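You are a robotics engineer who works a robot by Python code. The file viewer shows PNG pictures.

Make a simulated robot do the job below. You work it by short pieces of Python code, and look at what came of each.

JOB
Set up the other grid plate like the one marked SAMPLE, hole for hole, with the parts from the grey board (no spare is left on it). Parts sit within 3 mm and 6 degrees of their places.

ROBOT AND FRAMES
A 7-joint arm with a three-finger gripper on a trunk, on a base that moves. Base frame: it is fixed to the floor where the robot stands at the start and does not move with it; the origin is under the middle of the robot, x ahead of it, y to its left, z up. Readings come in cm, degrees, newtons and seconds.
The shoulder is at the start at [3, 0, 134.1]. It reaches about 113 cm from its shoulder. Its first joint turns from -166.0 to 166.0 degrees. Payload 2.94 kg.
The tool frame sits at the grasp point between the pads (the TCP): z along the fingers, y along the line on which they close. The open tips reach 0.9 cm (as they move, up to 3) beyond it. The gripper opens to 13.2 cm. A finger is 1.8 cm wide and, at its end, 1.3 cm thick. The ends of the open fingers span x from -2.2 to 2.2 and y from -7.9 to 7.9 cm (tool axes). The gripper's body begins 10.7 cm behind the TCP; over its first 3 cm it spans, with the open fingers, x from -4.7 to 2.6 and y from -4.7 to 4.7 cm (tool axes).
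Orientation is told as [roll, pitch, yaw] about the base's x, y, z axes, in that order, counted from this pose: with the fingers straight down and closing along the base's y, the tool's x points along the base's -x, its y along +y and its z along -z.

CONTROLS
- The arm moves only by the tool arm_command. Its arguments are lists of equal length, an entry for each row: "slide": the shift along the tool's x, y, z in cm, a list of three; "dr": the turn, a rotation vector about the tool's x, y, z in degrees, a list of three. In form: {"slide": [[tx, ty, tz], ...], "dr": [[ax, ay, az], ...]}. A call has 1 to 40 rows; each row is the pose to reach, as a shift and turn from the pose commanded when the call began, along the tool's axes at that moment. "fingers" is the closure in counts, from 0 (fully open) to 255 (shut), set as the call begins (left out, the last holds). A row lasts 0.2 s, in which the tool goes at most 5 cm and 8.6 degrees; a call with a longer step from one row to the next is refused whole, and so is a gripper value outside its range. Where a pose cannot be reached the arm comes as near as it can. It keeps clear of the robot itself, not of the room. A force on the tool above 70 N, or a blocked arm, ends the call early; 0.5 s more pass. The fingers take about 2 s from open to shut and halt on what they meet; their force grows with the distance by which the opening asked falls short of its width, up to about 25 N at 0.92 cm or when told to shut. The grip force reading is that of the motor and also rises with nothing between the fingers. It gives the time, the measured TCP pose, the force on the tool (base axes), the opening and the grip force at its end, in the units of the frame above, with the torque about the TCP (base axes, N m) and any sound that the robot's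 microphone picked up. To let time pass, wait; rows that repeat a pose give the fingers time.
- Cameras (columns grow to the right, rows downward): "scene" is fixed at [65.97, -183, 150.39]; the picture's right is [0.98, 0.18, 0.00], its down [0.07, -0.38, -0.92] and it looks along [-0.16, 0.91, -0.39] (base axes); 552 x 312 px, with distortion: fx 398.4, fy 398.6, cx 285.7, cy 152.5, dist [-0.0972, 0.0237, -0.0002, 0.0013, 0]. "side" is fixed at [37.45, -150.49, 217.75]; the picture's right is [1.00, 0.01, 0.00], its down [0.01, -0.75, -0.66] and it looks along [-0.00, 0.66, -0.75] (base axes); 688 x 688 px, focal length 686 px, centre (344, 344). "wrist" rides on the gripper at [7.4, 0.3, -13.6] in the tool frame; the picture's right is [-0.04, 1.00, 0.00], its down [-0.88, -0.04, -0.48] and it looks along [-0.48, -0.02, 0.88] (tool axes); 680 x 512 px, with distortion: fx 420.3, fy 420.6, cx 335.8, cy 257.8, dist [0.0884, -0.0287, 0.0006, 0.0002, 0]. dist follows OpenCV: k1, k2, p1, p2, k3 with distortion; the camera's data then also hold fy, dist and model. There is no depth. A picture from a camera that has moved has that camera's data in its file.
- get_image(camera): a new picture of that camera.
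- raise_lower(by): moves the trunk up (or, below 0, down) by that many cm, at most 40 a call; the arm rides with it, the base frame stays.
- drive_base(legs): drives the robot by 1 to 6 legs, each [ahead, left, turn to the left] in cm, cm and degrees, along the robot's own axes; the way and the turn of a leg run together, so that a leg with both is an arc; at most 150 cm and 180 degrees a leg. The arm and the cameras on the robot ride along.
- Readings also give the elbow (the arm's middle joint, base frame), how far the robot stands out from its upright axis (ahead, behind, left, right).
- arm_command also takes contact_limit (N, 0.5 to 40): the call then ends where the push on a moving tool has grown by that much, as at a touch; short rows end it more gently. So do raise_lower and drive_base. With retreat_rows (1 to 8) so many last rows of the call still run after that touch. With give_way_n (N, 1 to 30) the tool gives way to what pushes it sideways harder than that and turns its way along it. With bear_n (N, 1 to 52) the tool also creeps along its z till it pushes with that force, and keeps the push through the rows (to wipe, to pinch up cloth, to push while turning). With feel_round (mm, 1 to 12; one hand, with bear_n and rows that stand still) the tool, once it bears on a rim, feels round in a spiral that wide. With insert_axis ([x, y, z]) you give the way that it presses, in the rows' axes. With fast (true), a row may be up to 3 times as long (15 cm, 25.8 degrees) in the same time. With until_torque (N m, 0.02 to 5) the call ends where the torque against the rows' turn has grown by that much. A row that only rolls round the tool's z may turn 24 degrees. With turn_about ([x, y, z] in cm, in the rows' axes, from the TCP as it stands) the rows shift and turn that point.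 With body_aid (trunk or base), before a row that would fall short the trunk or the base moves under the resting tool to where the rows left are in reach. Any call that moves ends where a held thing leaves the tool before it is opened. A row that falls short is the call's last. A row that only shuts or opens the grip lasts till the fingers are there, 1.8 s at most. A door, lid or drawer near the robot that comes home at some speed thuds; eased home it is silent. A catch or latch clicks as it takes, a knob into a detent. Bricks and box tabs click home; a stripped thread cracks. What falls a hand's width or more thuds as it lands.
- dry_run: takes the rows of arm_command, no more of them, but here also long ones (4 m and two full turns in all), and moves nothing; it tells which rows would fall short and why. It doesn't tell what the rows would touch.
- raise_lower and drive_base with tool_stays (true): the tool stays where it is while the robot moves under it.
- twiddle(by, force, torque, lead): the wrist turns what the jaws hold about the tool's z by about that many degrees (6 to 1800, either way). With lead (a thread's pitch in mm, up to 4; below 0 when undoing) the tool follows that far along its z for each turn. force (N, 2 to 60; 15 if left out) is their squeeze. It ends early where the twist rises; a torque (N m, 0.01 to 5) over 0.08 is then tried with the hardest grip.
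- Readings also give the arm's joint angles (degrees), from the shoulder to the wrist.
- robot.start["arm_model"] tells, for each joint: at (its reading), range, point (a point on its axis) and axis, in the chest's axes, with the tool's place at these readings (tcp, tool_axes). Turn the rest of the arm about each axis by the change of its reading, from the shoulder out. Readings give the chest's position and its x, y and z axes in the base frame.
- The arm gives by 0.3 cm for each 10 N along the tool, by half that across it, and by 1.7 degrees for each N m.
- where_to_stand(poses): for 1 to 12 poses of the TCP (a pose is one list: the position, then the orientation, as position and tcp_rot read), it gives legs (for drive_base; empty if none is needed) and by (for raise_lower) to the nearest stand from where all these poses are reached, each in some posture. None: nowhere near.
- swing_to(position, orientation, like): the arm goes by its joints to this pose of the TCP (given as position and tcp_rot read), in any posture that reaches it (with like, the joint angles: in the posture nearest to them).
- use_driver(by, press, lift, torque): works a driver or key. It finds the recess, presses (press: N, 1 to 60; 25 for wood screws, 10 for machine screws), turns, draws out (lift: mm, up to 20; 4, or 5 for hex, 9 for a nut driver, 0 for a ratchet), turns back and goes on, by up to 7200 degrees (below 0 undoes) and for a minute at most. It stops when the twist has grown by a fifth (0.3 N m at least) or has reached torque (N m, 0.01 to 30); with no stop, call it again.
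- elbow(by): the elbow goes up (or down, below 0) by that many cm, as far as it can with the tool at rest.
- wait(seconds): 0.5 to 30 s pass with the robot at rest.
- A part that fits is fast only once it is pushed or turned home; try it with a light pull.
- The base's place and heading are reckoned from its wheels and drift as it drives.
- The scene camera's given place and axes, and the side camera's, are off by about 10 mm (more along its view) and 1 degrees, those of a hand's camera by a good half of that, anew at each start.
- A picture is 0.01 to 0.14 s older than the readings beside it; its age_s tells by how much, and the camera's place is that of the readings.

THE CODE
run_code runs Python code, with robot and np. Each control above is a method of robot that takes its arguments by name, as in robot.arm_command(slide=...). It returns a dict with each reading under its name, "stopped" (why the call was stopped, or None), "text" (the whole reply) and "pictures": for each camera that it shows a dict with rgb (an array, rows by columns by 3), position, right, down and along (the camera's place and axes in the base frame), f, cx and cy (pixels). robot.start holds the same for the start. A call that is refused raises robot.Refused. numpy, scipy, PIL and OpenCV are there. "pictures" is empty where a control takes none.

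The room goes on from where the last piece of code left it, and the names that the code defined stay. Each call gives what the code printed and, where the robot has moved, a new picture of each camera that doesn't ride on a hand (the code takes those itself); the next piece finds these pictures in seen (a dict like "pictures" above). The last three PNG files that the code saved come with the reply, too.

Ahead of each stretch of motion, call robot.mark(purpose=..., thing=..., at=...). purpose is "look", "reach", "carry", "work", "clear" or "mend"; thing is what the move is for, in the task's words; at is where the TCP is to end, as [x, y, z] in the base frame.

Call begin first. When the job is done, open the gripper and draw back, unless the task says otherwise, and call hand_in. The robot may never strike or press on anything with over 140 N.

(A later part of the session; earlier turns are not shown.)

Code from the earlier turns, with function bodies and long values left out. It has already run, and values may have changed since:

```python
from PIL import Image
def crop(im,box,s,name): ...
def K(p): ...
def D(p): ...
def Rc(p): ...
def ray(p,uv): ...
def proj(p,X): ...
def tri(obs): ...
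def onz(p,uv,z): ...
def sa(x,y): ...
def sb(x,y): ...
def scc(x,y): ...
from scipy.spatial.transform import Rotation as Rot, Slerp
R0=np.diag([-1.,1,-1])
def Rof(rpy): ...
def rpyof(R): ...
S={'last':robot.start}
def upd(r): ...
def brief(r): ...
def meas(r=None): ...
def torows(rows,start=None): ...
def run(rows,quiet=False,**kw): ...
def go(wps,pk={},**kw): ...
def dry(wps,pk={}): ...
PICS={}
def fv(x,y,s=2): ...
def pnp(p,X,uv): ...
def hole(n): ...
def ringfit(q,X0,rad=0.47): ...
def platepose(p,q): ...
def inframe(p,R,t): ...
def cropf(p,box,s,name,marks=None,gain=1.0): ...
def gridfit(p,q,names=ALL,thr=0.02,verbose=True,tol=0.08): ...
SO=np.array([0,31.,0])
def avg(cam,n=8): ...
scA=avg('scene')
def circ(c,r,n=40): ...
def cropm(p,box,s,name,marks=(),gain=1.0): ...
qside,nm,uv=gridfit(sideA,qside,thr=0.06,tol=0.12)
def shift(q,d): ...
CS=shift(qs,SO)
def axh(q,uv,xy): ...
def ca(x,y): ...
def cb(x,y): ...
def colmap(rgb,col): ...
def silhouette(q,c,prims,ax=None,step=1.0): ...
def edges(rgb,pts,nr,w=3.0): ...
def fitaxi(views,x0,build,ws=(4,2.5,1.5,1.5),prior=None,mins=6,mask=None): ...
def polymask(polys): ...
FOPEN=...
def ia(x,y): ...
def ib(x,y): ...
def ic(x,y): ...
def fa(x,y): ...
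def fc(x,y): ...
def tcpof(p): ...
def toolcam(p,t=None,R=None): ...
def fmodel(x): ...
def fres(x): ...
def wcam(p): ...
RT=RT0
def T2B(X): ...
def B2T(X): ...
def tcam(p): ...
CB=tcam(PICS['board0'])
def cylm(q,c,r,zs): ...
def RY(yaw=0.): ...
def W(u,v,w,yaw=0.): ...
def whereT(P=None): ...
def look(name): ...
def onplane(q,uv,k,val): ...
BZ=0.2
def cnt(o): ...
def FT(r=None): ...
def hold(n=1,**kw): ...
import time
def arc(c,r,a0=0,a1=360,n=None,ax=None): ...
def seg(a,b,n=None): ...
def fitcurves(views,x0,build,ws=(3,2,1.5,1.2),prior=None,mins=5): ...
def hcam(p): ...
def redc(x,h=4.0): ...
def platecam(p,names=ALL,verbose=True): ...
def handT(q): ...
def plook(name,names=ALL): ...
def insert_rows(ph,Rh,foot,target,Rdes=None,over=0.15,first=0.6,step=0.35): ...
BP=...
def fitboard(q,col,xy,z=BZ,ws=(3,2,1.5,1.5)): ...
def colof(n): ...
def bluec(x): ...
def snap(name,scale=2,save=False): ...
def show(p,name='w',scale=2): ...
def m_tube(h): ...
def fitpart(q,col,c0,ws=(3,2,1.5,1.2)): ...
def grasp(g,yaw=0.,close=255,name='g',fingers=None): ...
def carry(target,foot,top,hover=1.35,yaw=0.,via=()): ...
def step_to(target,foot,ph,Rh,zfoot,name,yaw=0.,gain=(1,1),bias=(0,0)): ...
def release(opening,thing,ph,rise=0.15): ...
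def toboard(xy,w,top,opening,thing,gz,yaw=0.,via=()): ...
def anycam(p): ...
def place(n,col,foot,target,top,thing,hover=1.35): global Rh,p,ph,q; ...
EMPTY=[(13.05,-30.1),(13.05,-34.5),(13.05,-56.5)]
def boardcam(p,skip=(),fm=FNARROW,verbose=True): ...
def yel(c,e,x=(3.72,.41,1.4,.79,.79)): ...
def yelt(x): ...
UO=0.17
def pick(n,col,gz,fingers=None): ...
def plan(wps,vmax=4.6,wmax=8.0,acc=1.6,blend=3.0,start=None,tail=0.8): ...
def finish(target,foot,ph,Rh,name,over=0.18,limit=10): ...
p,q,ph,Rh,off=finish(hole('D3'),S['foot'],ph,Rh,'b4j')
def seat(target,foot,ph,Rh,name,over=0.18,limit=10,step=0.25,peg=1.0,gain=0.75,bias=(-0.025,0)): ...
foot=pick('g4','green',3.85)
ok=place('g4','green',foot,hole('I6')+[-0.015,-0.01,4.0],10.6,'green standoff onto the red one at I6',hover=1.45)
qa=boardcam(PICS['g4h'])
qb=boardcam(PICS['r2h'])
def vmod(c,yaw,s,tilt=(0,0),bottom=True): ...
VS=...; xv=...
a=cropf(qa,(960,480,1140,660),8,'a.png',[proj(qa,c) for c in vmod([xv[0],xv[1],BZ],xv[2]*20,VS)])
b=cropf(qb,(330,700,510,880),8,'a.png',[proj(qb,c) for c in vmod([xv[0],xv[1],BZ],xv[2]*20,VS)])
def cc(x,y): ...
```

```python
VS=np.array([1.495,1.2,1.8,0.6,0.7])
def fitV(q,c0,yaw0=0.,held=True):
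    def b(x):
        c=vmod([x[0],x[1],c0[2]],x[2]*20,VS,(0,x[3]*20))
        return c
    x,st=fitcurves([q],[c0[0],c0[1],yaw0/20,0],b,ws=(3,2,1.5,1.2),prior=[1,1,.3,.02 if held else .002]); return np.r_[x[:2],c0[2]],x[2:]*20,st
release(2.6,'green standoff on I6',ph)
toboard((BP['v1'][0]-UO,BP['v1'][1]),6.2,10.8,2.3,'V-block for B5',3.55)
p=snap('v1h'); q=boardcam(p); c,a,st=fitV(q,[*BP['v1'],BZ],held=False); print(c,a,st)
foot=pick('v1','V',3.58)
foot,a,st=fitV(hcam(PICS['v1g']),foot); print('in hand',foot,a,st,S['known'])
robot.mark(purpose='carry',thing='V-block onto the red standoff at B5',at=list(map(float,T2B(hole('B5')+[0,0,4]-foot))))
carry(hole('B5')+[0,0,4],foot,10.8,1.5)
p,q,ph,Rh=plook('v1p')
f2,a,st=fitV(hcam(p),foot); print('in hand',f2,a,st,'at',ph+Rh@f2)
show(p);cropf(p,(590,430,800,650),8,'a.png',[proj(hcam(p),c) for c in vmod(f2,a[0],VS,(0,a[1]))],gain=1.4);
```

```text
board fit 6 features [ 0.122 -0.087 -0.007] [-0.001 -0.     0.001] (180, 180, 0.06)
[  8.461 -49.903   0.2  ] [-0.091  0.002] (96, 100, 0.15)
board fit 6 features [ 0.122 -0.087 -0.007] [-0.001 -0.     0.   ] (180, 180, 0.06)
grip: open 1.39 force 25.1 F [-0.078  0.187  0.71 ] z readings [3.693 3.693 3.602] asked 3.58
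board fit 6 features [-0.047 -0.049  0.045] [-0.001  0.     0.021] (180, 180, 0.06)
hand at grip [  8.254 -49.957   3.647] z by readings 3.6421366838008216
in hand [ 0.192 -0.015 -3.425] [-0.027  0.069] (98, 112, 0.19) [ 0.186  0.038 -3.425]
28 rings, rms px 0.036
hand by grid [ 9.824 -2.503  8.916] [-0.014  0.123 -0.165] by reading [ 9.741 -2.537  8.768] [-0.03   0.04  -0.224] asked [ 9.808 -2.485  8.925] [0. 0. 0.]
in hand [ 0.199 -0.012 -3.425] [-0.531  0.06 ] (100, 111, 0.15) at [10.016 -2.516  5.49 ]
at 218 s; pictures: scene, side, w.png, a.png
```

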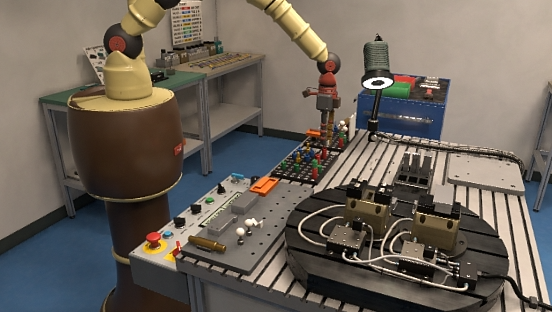

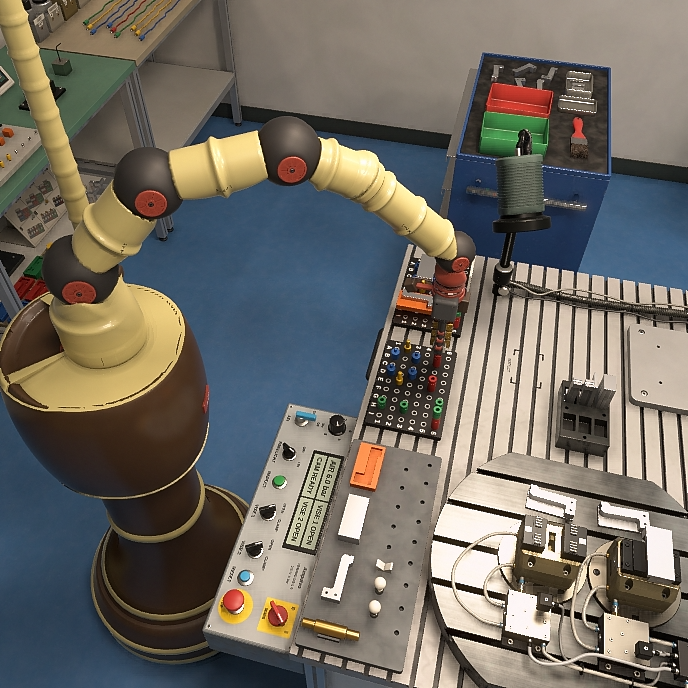

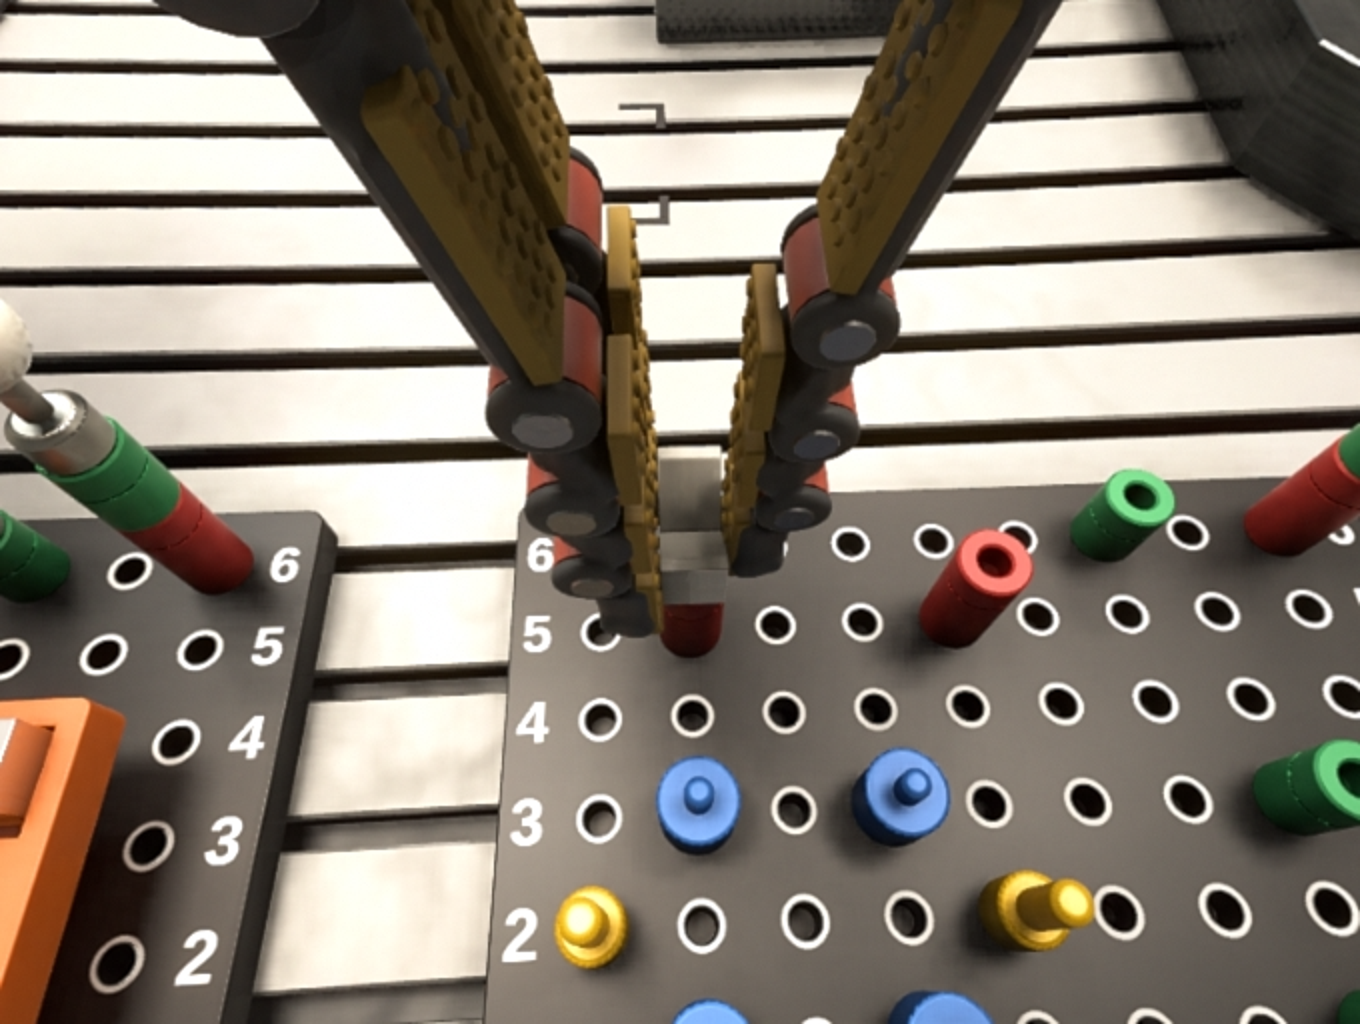

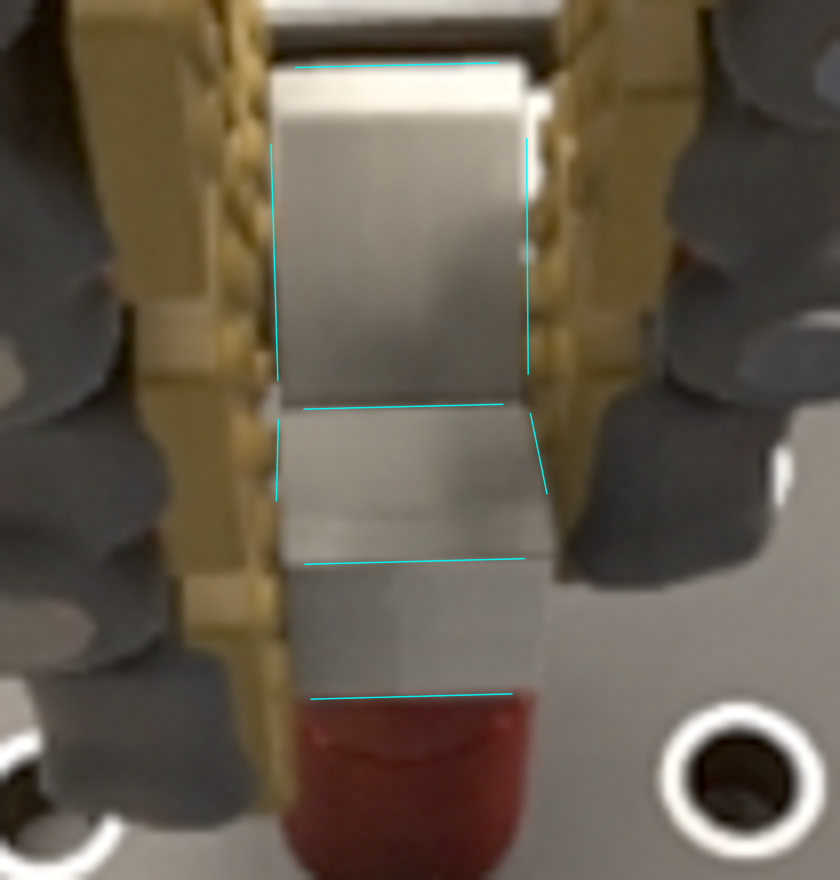

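```python
def good(off): return abs(off[2])<0.17 and np.linalg.norm(off[:2])<0.17
p,q,ph,Rh,off=seat(hole('B5')+[-0.02,-0.015,4],f2,ph,Rh,'v1i',over=0.13)
if good(off):
    release(2.3,'V-block on B5',ph)
    toboard((BP['v2'][0]-UO,BP['v2'][1]),6.6,10.8,2.3,'V-block for E5',3.55)
    foot=pick('v2','V',3.58)
    foot,a,st=fitV(hcam(PICS['v2g']),foot); print('in hand',foot,a,st,S['known'])
    robot.mark(purpose='carry',thing='V-block onto the red standoff at E5',at=list(map(float,T2B(hole('E5')+[0,0,4]-foot))))
    carry(hole('E5')+[0,0,4],foot,10.8,1.5)
    p,q,ph,Rh=plook('v2p')
    f2,a,st=fitV(hcam(p),foot); print('in hand',f2,a,st,'at',ph+Rh@f2)
    if np.linalg.norm(f2-foot)<0.1 and abs(a[1])<2:
        p,q,ph,Rh,off=seat(hole('E5')+[0,0.02,4],f2,ph,Rh,'v2i',over=0.13); print(good(off))
show(p)
```

```text
F [-0.461  0.194  3.   ] stop None
25 rings, rms px 0.037
hand by grid [ 9.771 -2.479  7.398] [-0.112  0.005 -0.148] by reading [ 9.771 -2.531  7.414] [-0.128 -0.077 -0.242] asked [ 9.772 -2.502  7.296] [-0.014  0.123 -0.165]
foot at [ 9.969 -2.498  3.973] off [-0.011  0.017 -0.027]
board fit 5 features [-0.039  0.202 -0.036] [ 0.002  0.    -0.021] (150, 150, 0.06)
grip: open 1.36 force 24.3 F [0.222 1.045 0.27 ] z readings [3.693 3.683 3.593] asked 3.58
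board fit 5 features [-0.072 -0.1    0.042] [-0.001  0.001  0.025] (150, 150, 0.07)
hand at grip [  8.261 -54.361   3.635] z by readings 3.6373396315813413
in hand [ 0.197 -0.015 -3.416] [ 0.111 -0.027] (98, 112, 0.15) [ 0.198  0.049 -3.416]
30 rings, rms px 0.037
hand by grid [  9.738 -10.133   8.614] [-0.029 -0.027 -0.088] by reading [  9.822 -10.137   8.563] [-0.046 -0.07  -0.072] asked [ 9.803 -9.985  8.916] [0. 0. 0.]
in hand [ 0.205 -0.022 -3.416] [-0.015 -0.039] (93, 112, 0.16) at [  9.944 -10.157   5.198]
F [-0.679 -0.583 -0.2  ] stop None
30 rings, rms px 0.046
hand by grid [ 9.77  -9.942  7.401] [-0.07  -0.04  -0.103] by reading [ 9.734 -9.939  7.388] [-0.129 -0.109 -0.114] asked [  9.755 -10.      7.286] [-0.029 -0.027 -0.088]
foot at [ 9.977 -9.969  3.985] off [-0.023  0.011 -0.015]
True
at 235 s; pictures: scene, side, w.png
```

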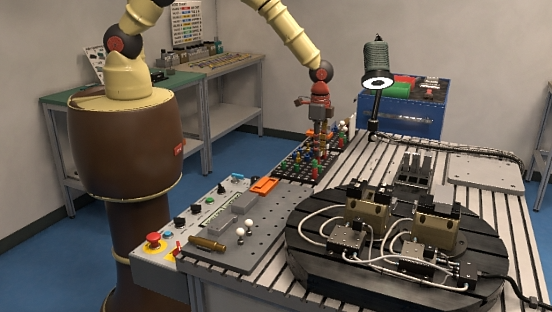

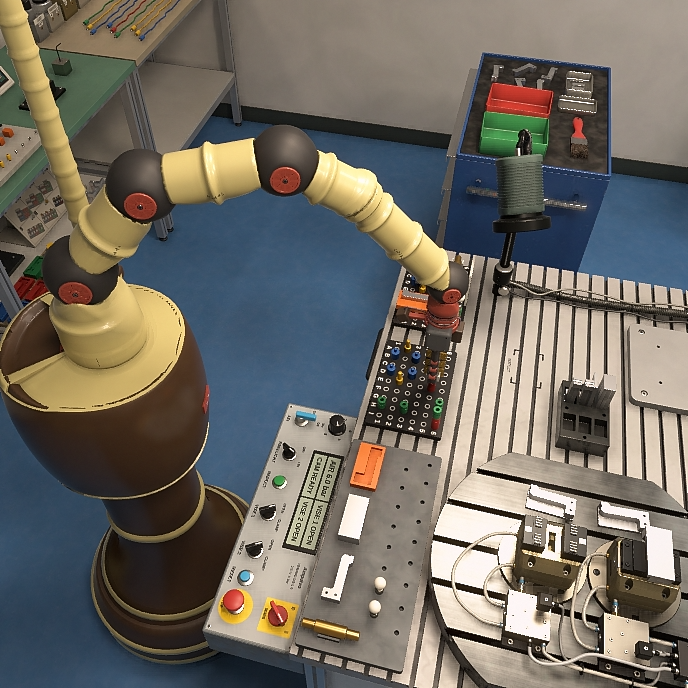

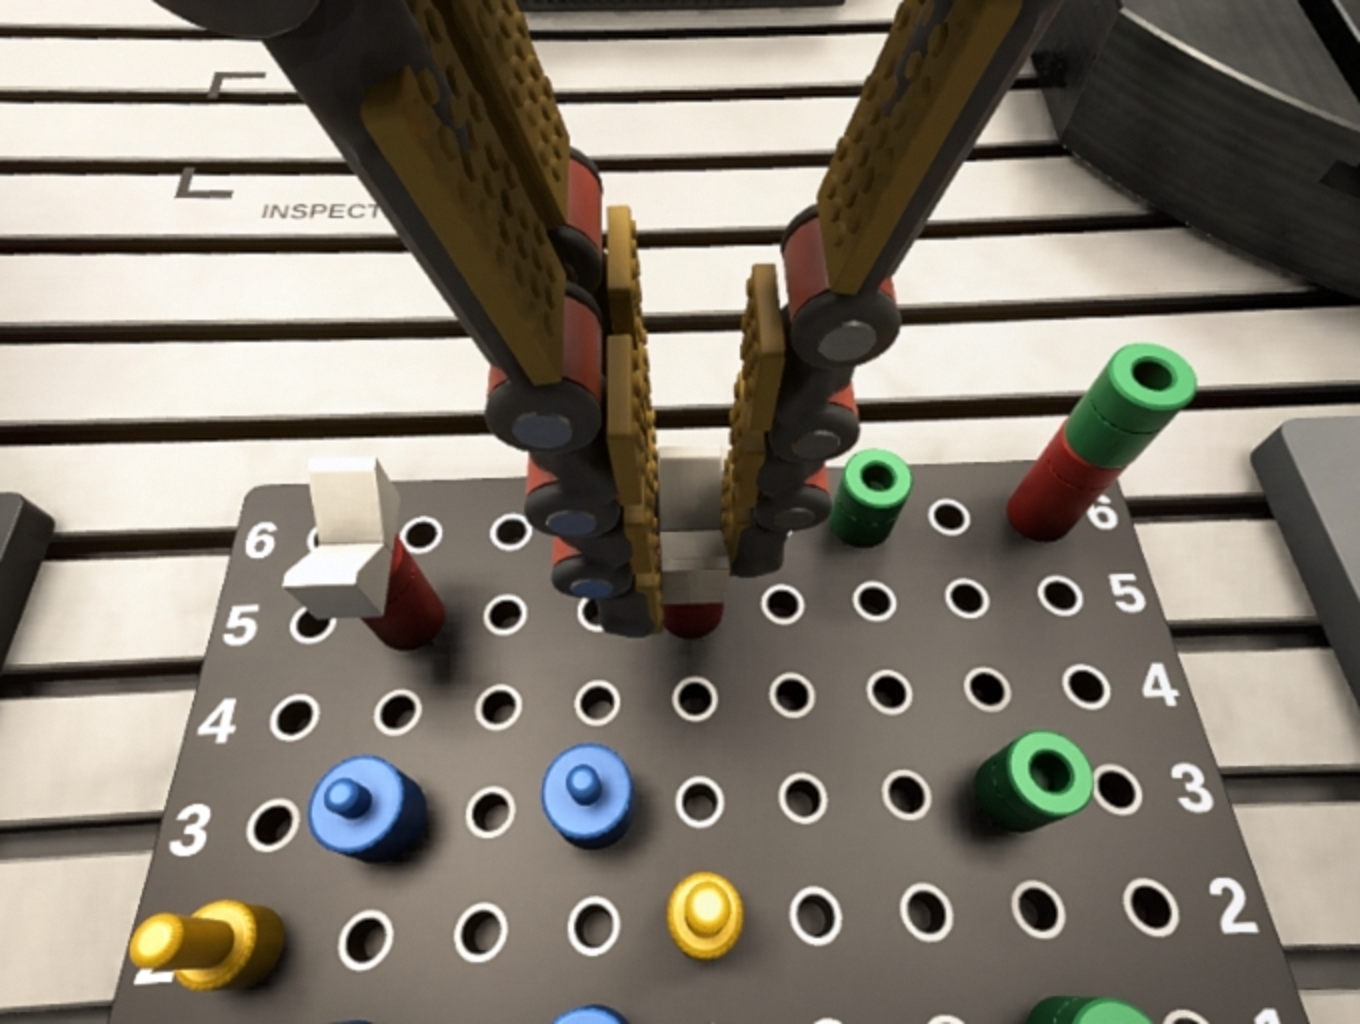

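```python
def shaft(cam,c,yaw,s,pitch=0.):
    """axis along local x; s=(half length, half middle, R, r); curves seen from cam"""
    Lt,Lm,R,r=s; Rm=Rot.from_euler('yz',[pitch,yaw],degrees=True).as_matrix(); c=np.array(c,float)
    o=Rm.T@(cam-c); a0=np.arctan2(o[2],o[1]); dd=np.hypot(o[1],o[2]); out=[]
    def P(x,rad,a): return np.c_[x+0*a,rad*np.cos(a),rad*np.sin(a)]
    for x0,x1,rad in ((-Lt+.25,-Lm-.5,r),(-Lm+.25,Lm-.25,R),(Lm+.5,Lt-.25,r)):
        for sg in (1,-1):
            a=a0+sg*np.arccos(rad/dd); out.append(seg(P(x0,rad,np.array([a]))[0],P(x1,rad,np.array([a]))[0],40 if rad==R else 16))
    aa=a0+np.radians(np.linspace(-60,60,20))
    for x,rad in ((-Lt,r-.03),(Lt,r-.03),(-Lm,R-.03),(Lm,R-.03)): out.append(P(x,rad,aa))
    return [c+a@Rm.T for a in out]
x,st=fitcurves([CS],[10,31-6.25,5.73,5.25,2.9,1.05,.8],lambda x:shaft(CS['position'],x[:3],90,x[3:]),prior=[.01,1,1,1,1,1,1]); print('sample shaft',x,st); SS=x[3:].copy(); xs=x
a=cropf(CS,(350,320,680,500),8,'a.png',[proj(CS,c) for c in shaft(CS['position'],x[:3],90,x[3:])])
# refine the first board picture with the pins as they stood then
sv=(dict(BP),list(EMPTY)); BP={'b3':(13.05,-38.9),'b4':(13.05,-43.3),'r1':(13.05,-56.5),'r2':(13.05,-60.9),'r3':(13.05,-65.3),'g3':(8.45,-41.1),'g4':(8.45,-45.5)}; EMPTY=[]
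CB=boardcam(PICS['board0'],fm=FOPEN); BP,EMPTY=sv
print(onz(CB,[fv(1059,548),fv(1132,783)],1.6), tri([(CB,fv(1132,783)),(qside,sb(113,958))]),tri([(CB,fv(1059,548)),(qside,sb(397,1032))]))
```

```text
sample shaft [10.    24.875  5.491  5.281  2.873  0.975  0.752] (173, 198, 0.19)
board fit 7 features [-0.123 -0.089  0.106] [-0.001  0.     0.045] (416, 439, 0.24)
[[  6.505 -67.875   1.6  ]
 [ -3.377 -67.819   1.6  ]] (array([ -3.408, -67.941,   1.409]), [array([-0.6, -0.9]), array([ 0.4, -0. ])]) (array([  6.751, -67.979,   1.295]), [array([0.9, 1. ]), array([-0.6,  0.2])])
at 235 s; pictures: a.png
```

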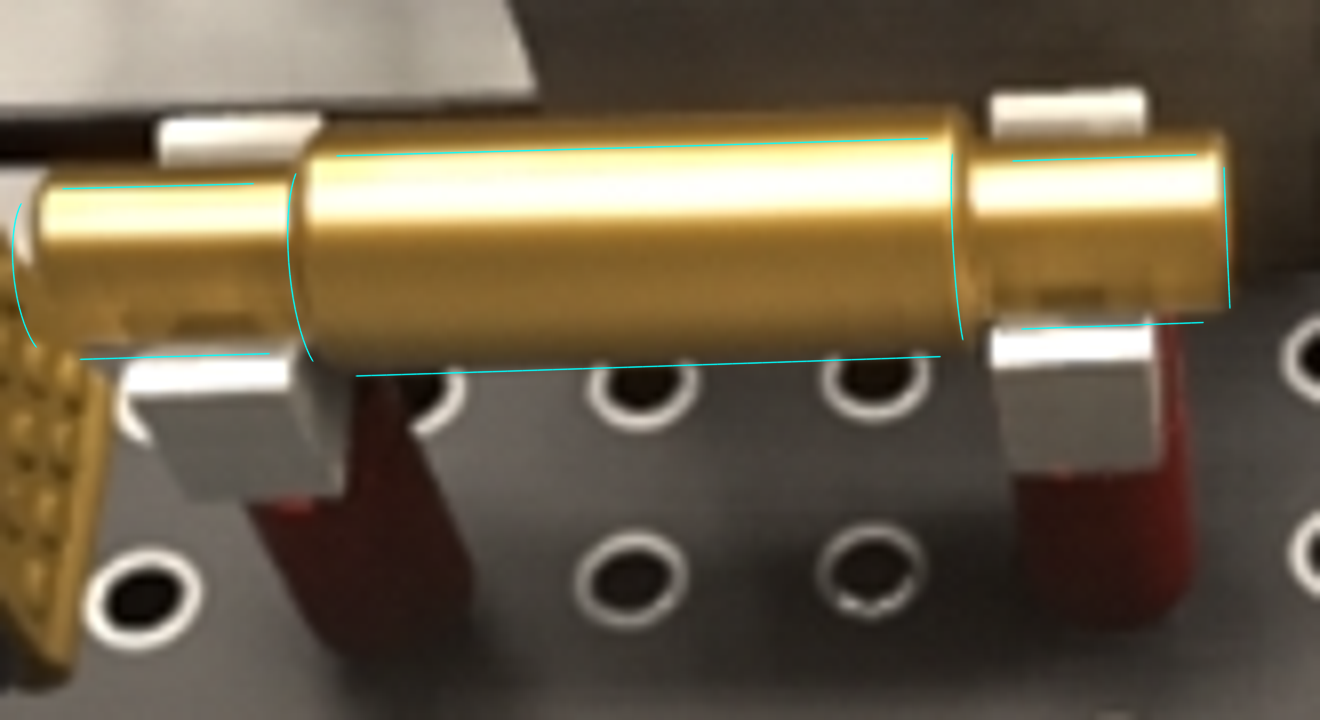

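```python
show(PICS['v2h'],'a'); show(PICS['r3h'],'b')
cropm(scA,(180,225,240,265),16,'c.png',gain=1.3)
```

```text
at 235 s; pictures: a.png, b.png, c.png
```

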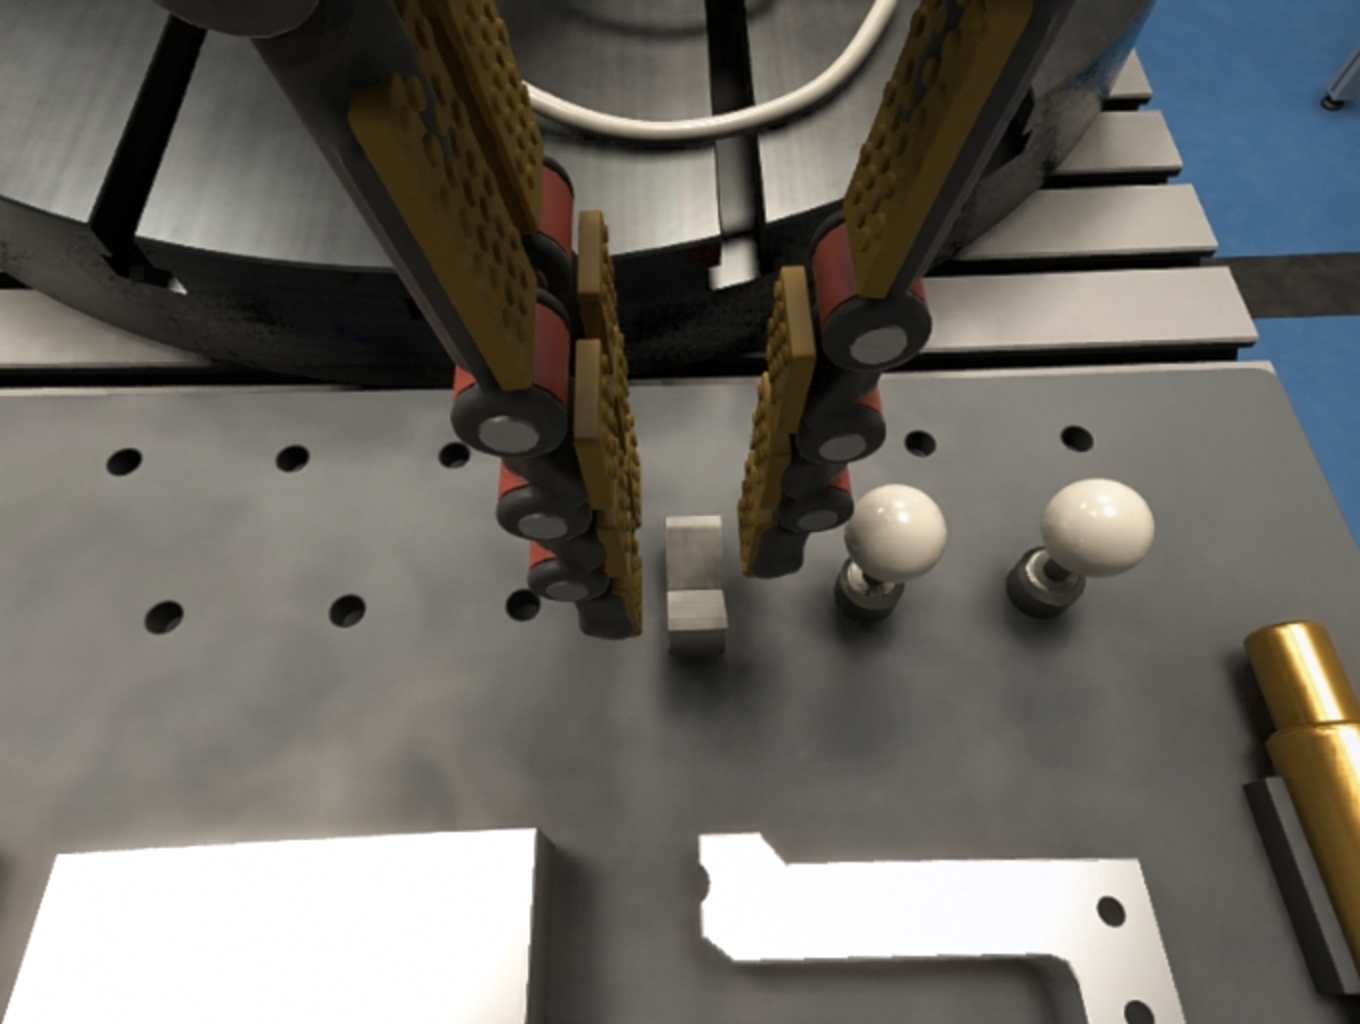

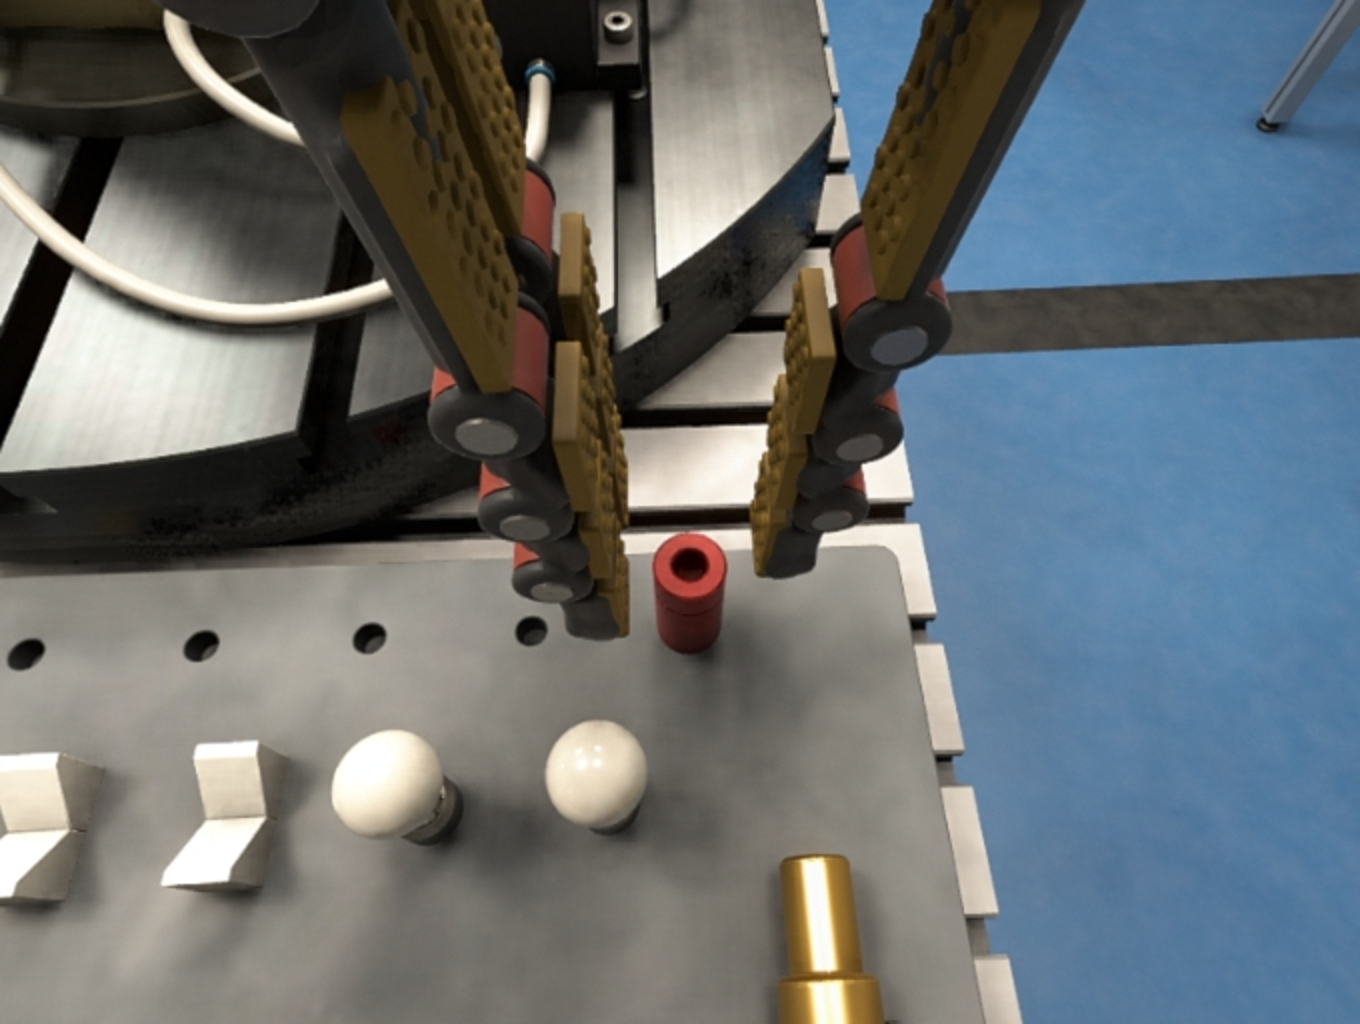

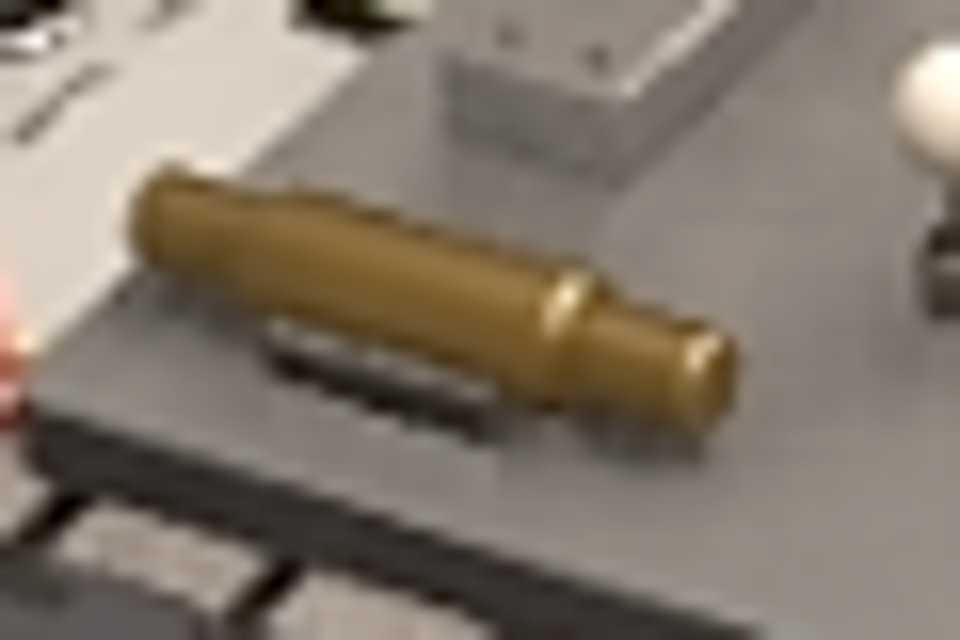

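```python
qv=boardcam(PICS['v2h']); qr3=boardcam(PICS['r3h']); qg=boardcam(PICS['g4h']); qv1=boardcam(PICS['v1h'])
b0=onz(qv,[fv(1244,786),fv(1317,993)],BZ); print('rail foot',b0,'top',axh(qv,fv(1266,778),b0[0]),axh(qv,fv(1344,994),b0[1]))
def eb(x,y): return fv(720+(x+.5)/2.5-.5,500+(y+.5)/2.5-.5)
def ea(x,y): return fv(60+(x+.5)/2-.5,620+(y+.5)/2-.5)
print('lever',*[tri([(qv,fv(*a)),(CB,eb(*b))]) for a,b in [((700,836),(91,370)),((760,833),(168,366)),((786,864),(199,396)),((1138,858),(630,380)),((1111,911),(593,434)),((735,962),(138,500)),((702,936),(102,478))]],sep='\n')
print('block',*[tri([(qg,fv(*a)),(qv,fv(*b))]) for a,b in [((526,826),(57,855)),((978,811),(536,829))]],sep='\n')
print('shaft far end',tri([(qv,fv(1290,622)),(qr3,fv(815,854))]))
print(onz(CB,[eb(680,590),eb(566,596),eb(617,539),eb(540,490)],BZ+1.6))
print(onz(CB,[ea(791,70),ea(1239,44),ea(1251,251),ea(776,284)],BZ+2.0))
print(onz(CB,[ea(158,127),ea(261,121),ea(259,148),ea(622,125),ea(601,312),ea(474,322),ea(489,228),ea(124,252)],1.6))
print(onz(CB,[ea(128,100),ea(660,66),ea(628,343),ea(54,388)],1.6))
```

```text
board fit 6 features [-0.039  0.201 -0.037] [ 0.002  0.    -0.02 ] (155, 156, 0.06)
board fit 6 features [-0.069 -0.038  0.093] [0.    0.    0.002] (94, 98, 0.08)
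board fit 9 features [-0.061  0.038  0.038] [ 0.001  0.001 -0.056] (190, 195, 0.08)
board fit 8 features [ 0.123 -0.088 -0.006] [-0.001  0.     0.003] (191, 196, 0.07)
rail foot [[  3.605 -66.535   0.2  ]
 [ -0.358 -66.491   0.2  ]] top (np.float64(1.03), np.float64(0.02)) (np.float64(0.99), np.float64(0.0))
lever
(array([  2.565, -54.157,   1.815]), [array([0.2, 0.1]), array([-0.1, -0. ])])
(array([  2.581, -55.421,   1.783]), [array([-0.3, -0.1]), array([0.2, 0. ])])
(array([  1.974, -55.859,   1.975]), [array([0.2, 0. ]), array([-0.1, -0. ])])
(array([  1.999, -63.035,   1.621]), [array([ 0., -0.]), array([-0.,  0.])])
(array([  1.054, -62.14 ,   1.828]), [array([-0.4,  0.2]), array([ 0.2, -0.1])])
(array([  0.337, -54.705,   1.893]), [array([0.9, 0.2]), array([-0.4, -0.1])])
(array([  0.778, -54.141,   1.743]), [array([-0.2, -0.1]), array([0.1, 0. ])])
block
(array([  2.698, -42.025,   2.682]), [array([ 0., -0.]), array([-0. ,  0.1])])
(array([  2.692, -50.94 ,   2.758]), [array([-0.1, -0.3]), array([-0. ,  0.3])])
shaft far end (array([  6.89 , -67.885,   1.728]), [array([-0.3, -0.4]), array([0.2, 0.4])])
[[ -1.456 -62.953   1.8  ]
 [ -1.468 -61.175   1.8  ]
 [ -0.628 -62.165   1.8  ]
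 [  0.203 -61.125   1.8  ]]
[[  2.881 -41.879   2.2  ]
 [  2.87  -50.972   2.2  ]
 [ -1.302 -50.977   2.2  ]
 [ -1.33  -41.939   2.2  ]]
[[  2.767 -29.5     1.6  ]
 [  2.747 -31.427   1.6  ]
 [  2.196 -31.515   1.6  ]
 [  2.162 -38.456   1.6  ]
 [ -1.474 -38.541   1.6  ]
 [ -1.478 -36.214   1.6  ]
 [  0.278 -36.19    1.6  ]
 [  0.335 -29.51    1.6  ]]
[[  3.369 -28.788   1.6  ]
 [  3.358 -39.062   1.6  ]
 [ -2.079 -39.12    1.6  ]
 [ -2.063 -28.95    1.6  ]]
at 235 s; pictures: none, as the robot has not moved
```

```python
release(2.4,'V-block on E5',ph)
toboard((1.62-UO,-67.9),6.6,10.2,3.2,'brass shaft',4.1)
p=snap('sh',save=True); q=boardcam(p); ph,Rh=handT(q); print(ph,Rot.from_matrix(Rh).as_euler('xyz',degrees=True))
```

```text
board fit 3 features [0.032 0.065 0.084] [ 0.001 -0.    -0.015] (67, 67, 0.06)
[  1.61  -67.924   6.607] [-0.196  0.013 -0.139]
at 241 s; pictures: scene, side, sh.png
```

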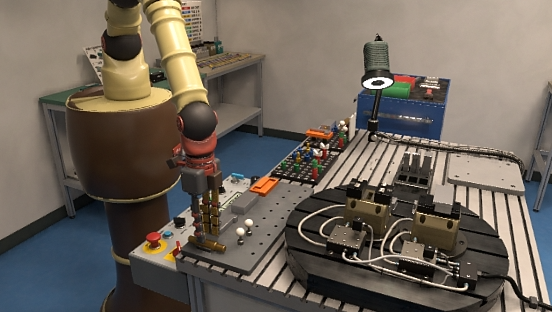

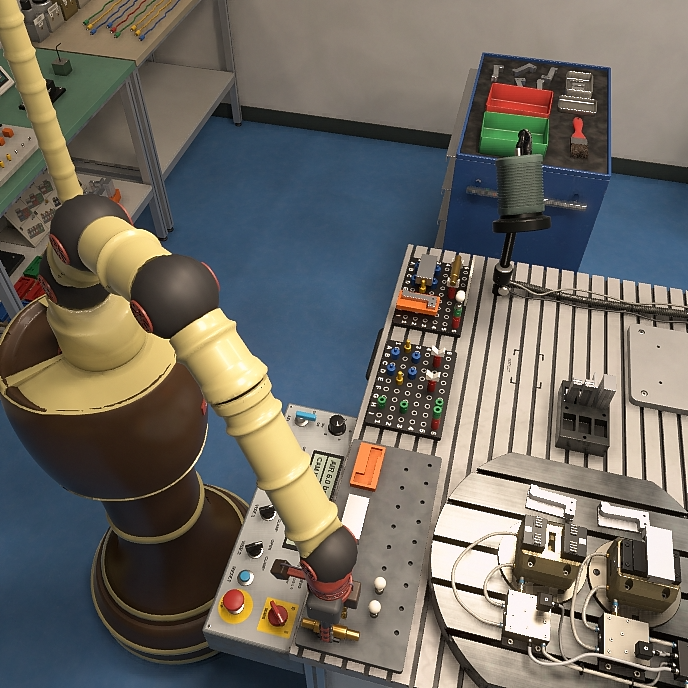

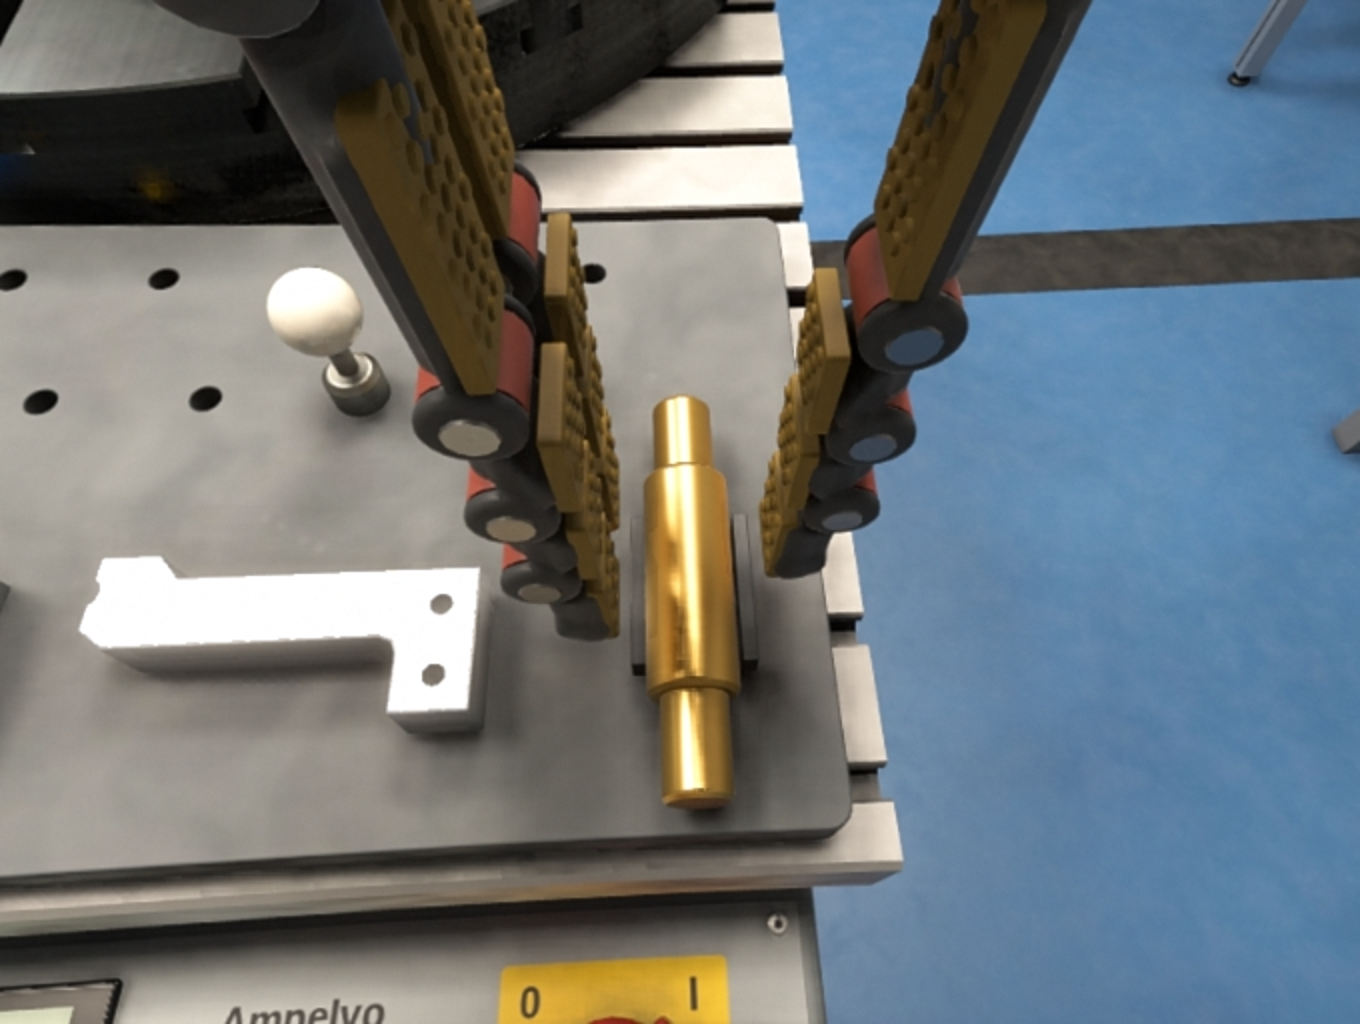

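```python
def shaft2(cam,c,yaw,s,pitch=0.,parts='all'):
    Lt,Lm,R,r=s; Rm=Rot.from_euler('yz',[pitch,yaw],degrees=True).as_matrix(); c=np.array(c,float)
    o=Rm.T@(cam-c); a0=np.arctan2(o[2],o[1]); dd=np.hypot(o[1],o[2]); out=[]
    def P(x,rad,a): return np.c_[x+0*a,rad*np.cos(a),rad*np.sin(a)]
    for x0,x1,rad in ((-Lt+.25,-Lm-.6,r),(-Lm+.25,Lm-.25,R),(Lm+.6,Lt-.25,r)):
        if rad==R and parts=='ends': continue
        for sg in (1,-1):
            a=a0+sg*np.arccos(rad/dd); out.append(seg(P(x0,rad,np.array([a]))[0],P(x1,rad,np.array([a]))[0],40 if rad==R else 24))
    aa=a0+np.radians(np.linspace(-60,60,24))
    out.append(P(Lt-.06,r,aa)); out.append(P(Lm-.06,R,aa))
    if o[0]<-Lt: out.append(P(-Lt,r-.07,aa+np.pi))
    out.append(P(-Lm,r,aa))
    return [c+a@Rm.T for a in out]
def fitshaft(views,x0,prior,parts='all',ws=(3,2,1.5,1.2)):
    x=np.array(x0,float)
    # each view sees its own outline: fit them in turn with a shared Gauss-Newton step
    return fitcurves(views,x,lambda x:shaft2(views[0]['position'],x[:3],x[3]*10,x[4:8],x[8]*10,parts),prior=prior,ws=ws)
for z in (1.3,1.5):
    for v in (q,CB):
        print(z,fitshaft([v],[1.65,-67.9,z,0,5.2,2.9,1.1,.8,0],[1,1,.001,1,1,1,1,1,.0001]))
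x,st=fitshaft([q],[1.65,-67.9,1.3,0,5.2,2.9,1.1,.8,0],[1,1,.001,1,1,1,1,1,.0001])
cropf(p,(580,380,800,830),6,'a.png',[proj(q,c) for c in shaft2(q['position'],x[:3],x[3]*10,x[4:8])],gain=1.2)
print('rails',onz(q,[fv(632,517),fv(747,515),fv(757,660),fv(631,665)],1.0),onz(q,[fv(757,669),fv(631,675)],.2))
```

```text
1.3 (array([  1.634, -67.918,   1.3  ,  -0.002,   5.175,   2.875,   1.104,   0.788,  -0.   ]), (201, 218, 0.16))
1.3 (array([  1.701, -67.948,   1.3  ,  -0.013,   5.077,   2.794,   1.078,   0.781,  -0.   ]), (248, 272, 0.09))
1.5 (array([  1.548, -67.912,   1.5  ,  -0.002,   5.122,   2.845,   1.092,   0.78 ,  -0.   ]), (200, 218, 0.15))
1.5 (array([  1.639, -67.845,   1.5  ,  -0.013,   5.047,   2.777,   1.072,   0.776,  -0.   ]), (248, 272, 0.09))
rails [[  3.701 -66.518   1.   ]
 [  3.647 -69.552   1.   ]
 [ -0.309 -69.49    1.   ]
 [ -0.315 -66.458   1.   ]] [[ -0.277 -69.556   0.2  ]
 [ -0.308 -66.417   0.2  ]]
at 241 s; pictures: a.png
```

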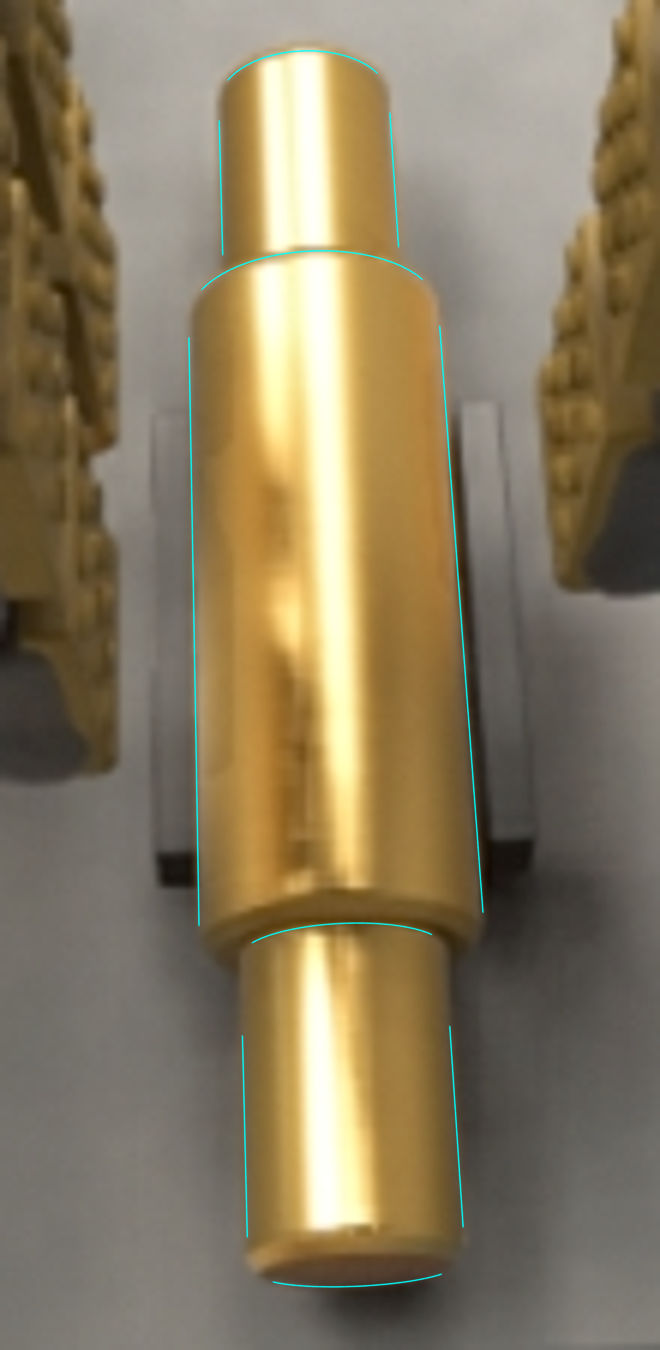

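```python
TIP=3.28; SHS=np.array([5.175,2.875,1.1,.79]); sc0=x[:3].copy()
S['cmd']=(T2B(ph),RT@Rh@R0)
g=np.array([sc0[0]-UO,sc0[1]+0.01,1.1+TIP])
robot.mark(purpose='reach',thing='brass shaft',at=list(map(float,T2B(g))))
r=go([W(g[0],g[1],ph[2]-.7),W(*g)],pk=dict(vmax=.5,acc=.5,blend=.3),contact_limit=5)
z=[B2T(meas()[0])[2]]
r=hold(1,fingers=255); print(r.get('mean force')); z.append(B2T(meas()[0])[2]); time.sleep(.2)
p=snap('sg',save=True); q=boardcam(p); ph,Rh=handT(q); print(ph,z,whereT(tcpof(p))[0])
print(fitshaft([hcam(p)],[.17,0,1.3-ph[2],0,*SHS,0],[1,1,1,1,.001,.001,.001,.001,.0001],parts='ends'))
```

```text
t 243.3 pos [34.67, -108.58, 95.34] rot [-0.1, 0.0, -13.7] F [0.9, 0.5, -0.4] T [0.03, 0.02, 0.03] open 3.29 grip 0.0 stop None
t 244.2 pos [34.58, -108.7, 95.4] rot [-0.1, 0.0, -13.8] F [-1.5, -0.2, 3.8] T [-0.05, 0.02, -0.02] open 2.23 grip 25.0 stop None
[-0.13, -0.78, 1.29]
board fit 3 features [ 0.022 -0.041  0.044] [ 0.    -0.    -0.032] (62, 62, 0.05)
[  1.46  -67.908   4.544] [np.float64(4.463362184944813), np.float64(4.523362184944816)] [  1.438 -67.862   4.5  ]
(array([ 0.184, -0.016, -3.223, -0.009,  5.175,  2.875,  1.1  ,  0.79 , -0.   ]), (173, 192, 0.19))
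at 244 s; pictures: scene, side, sg.png
```

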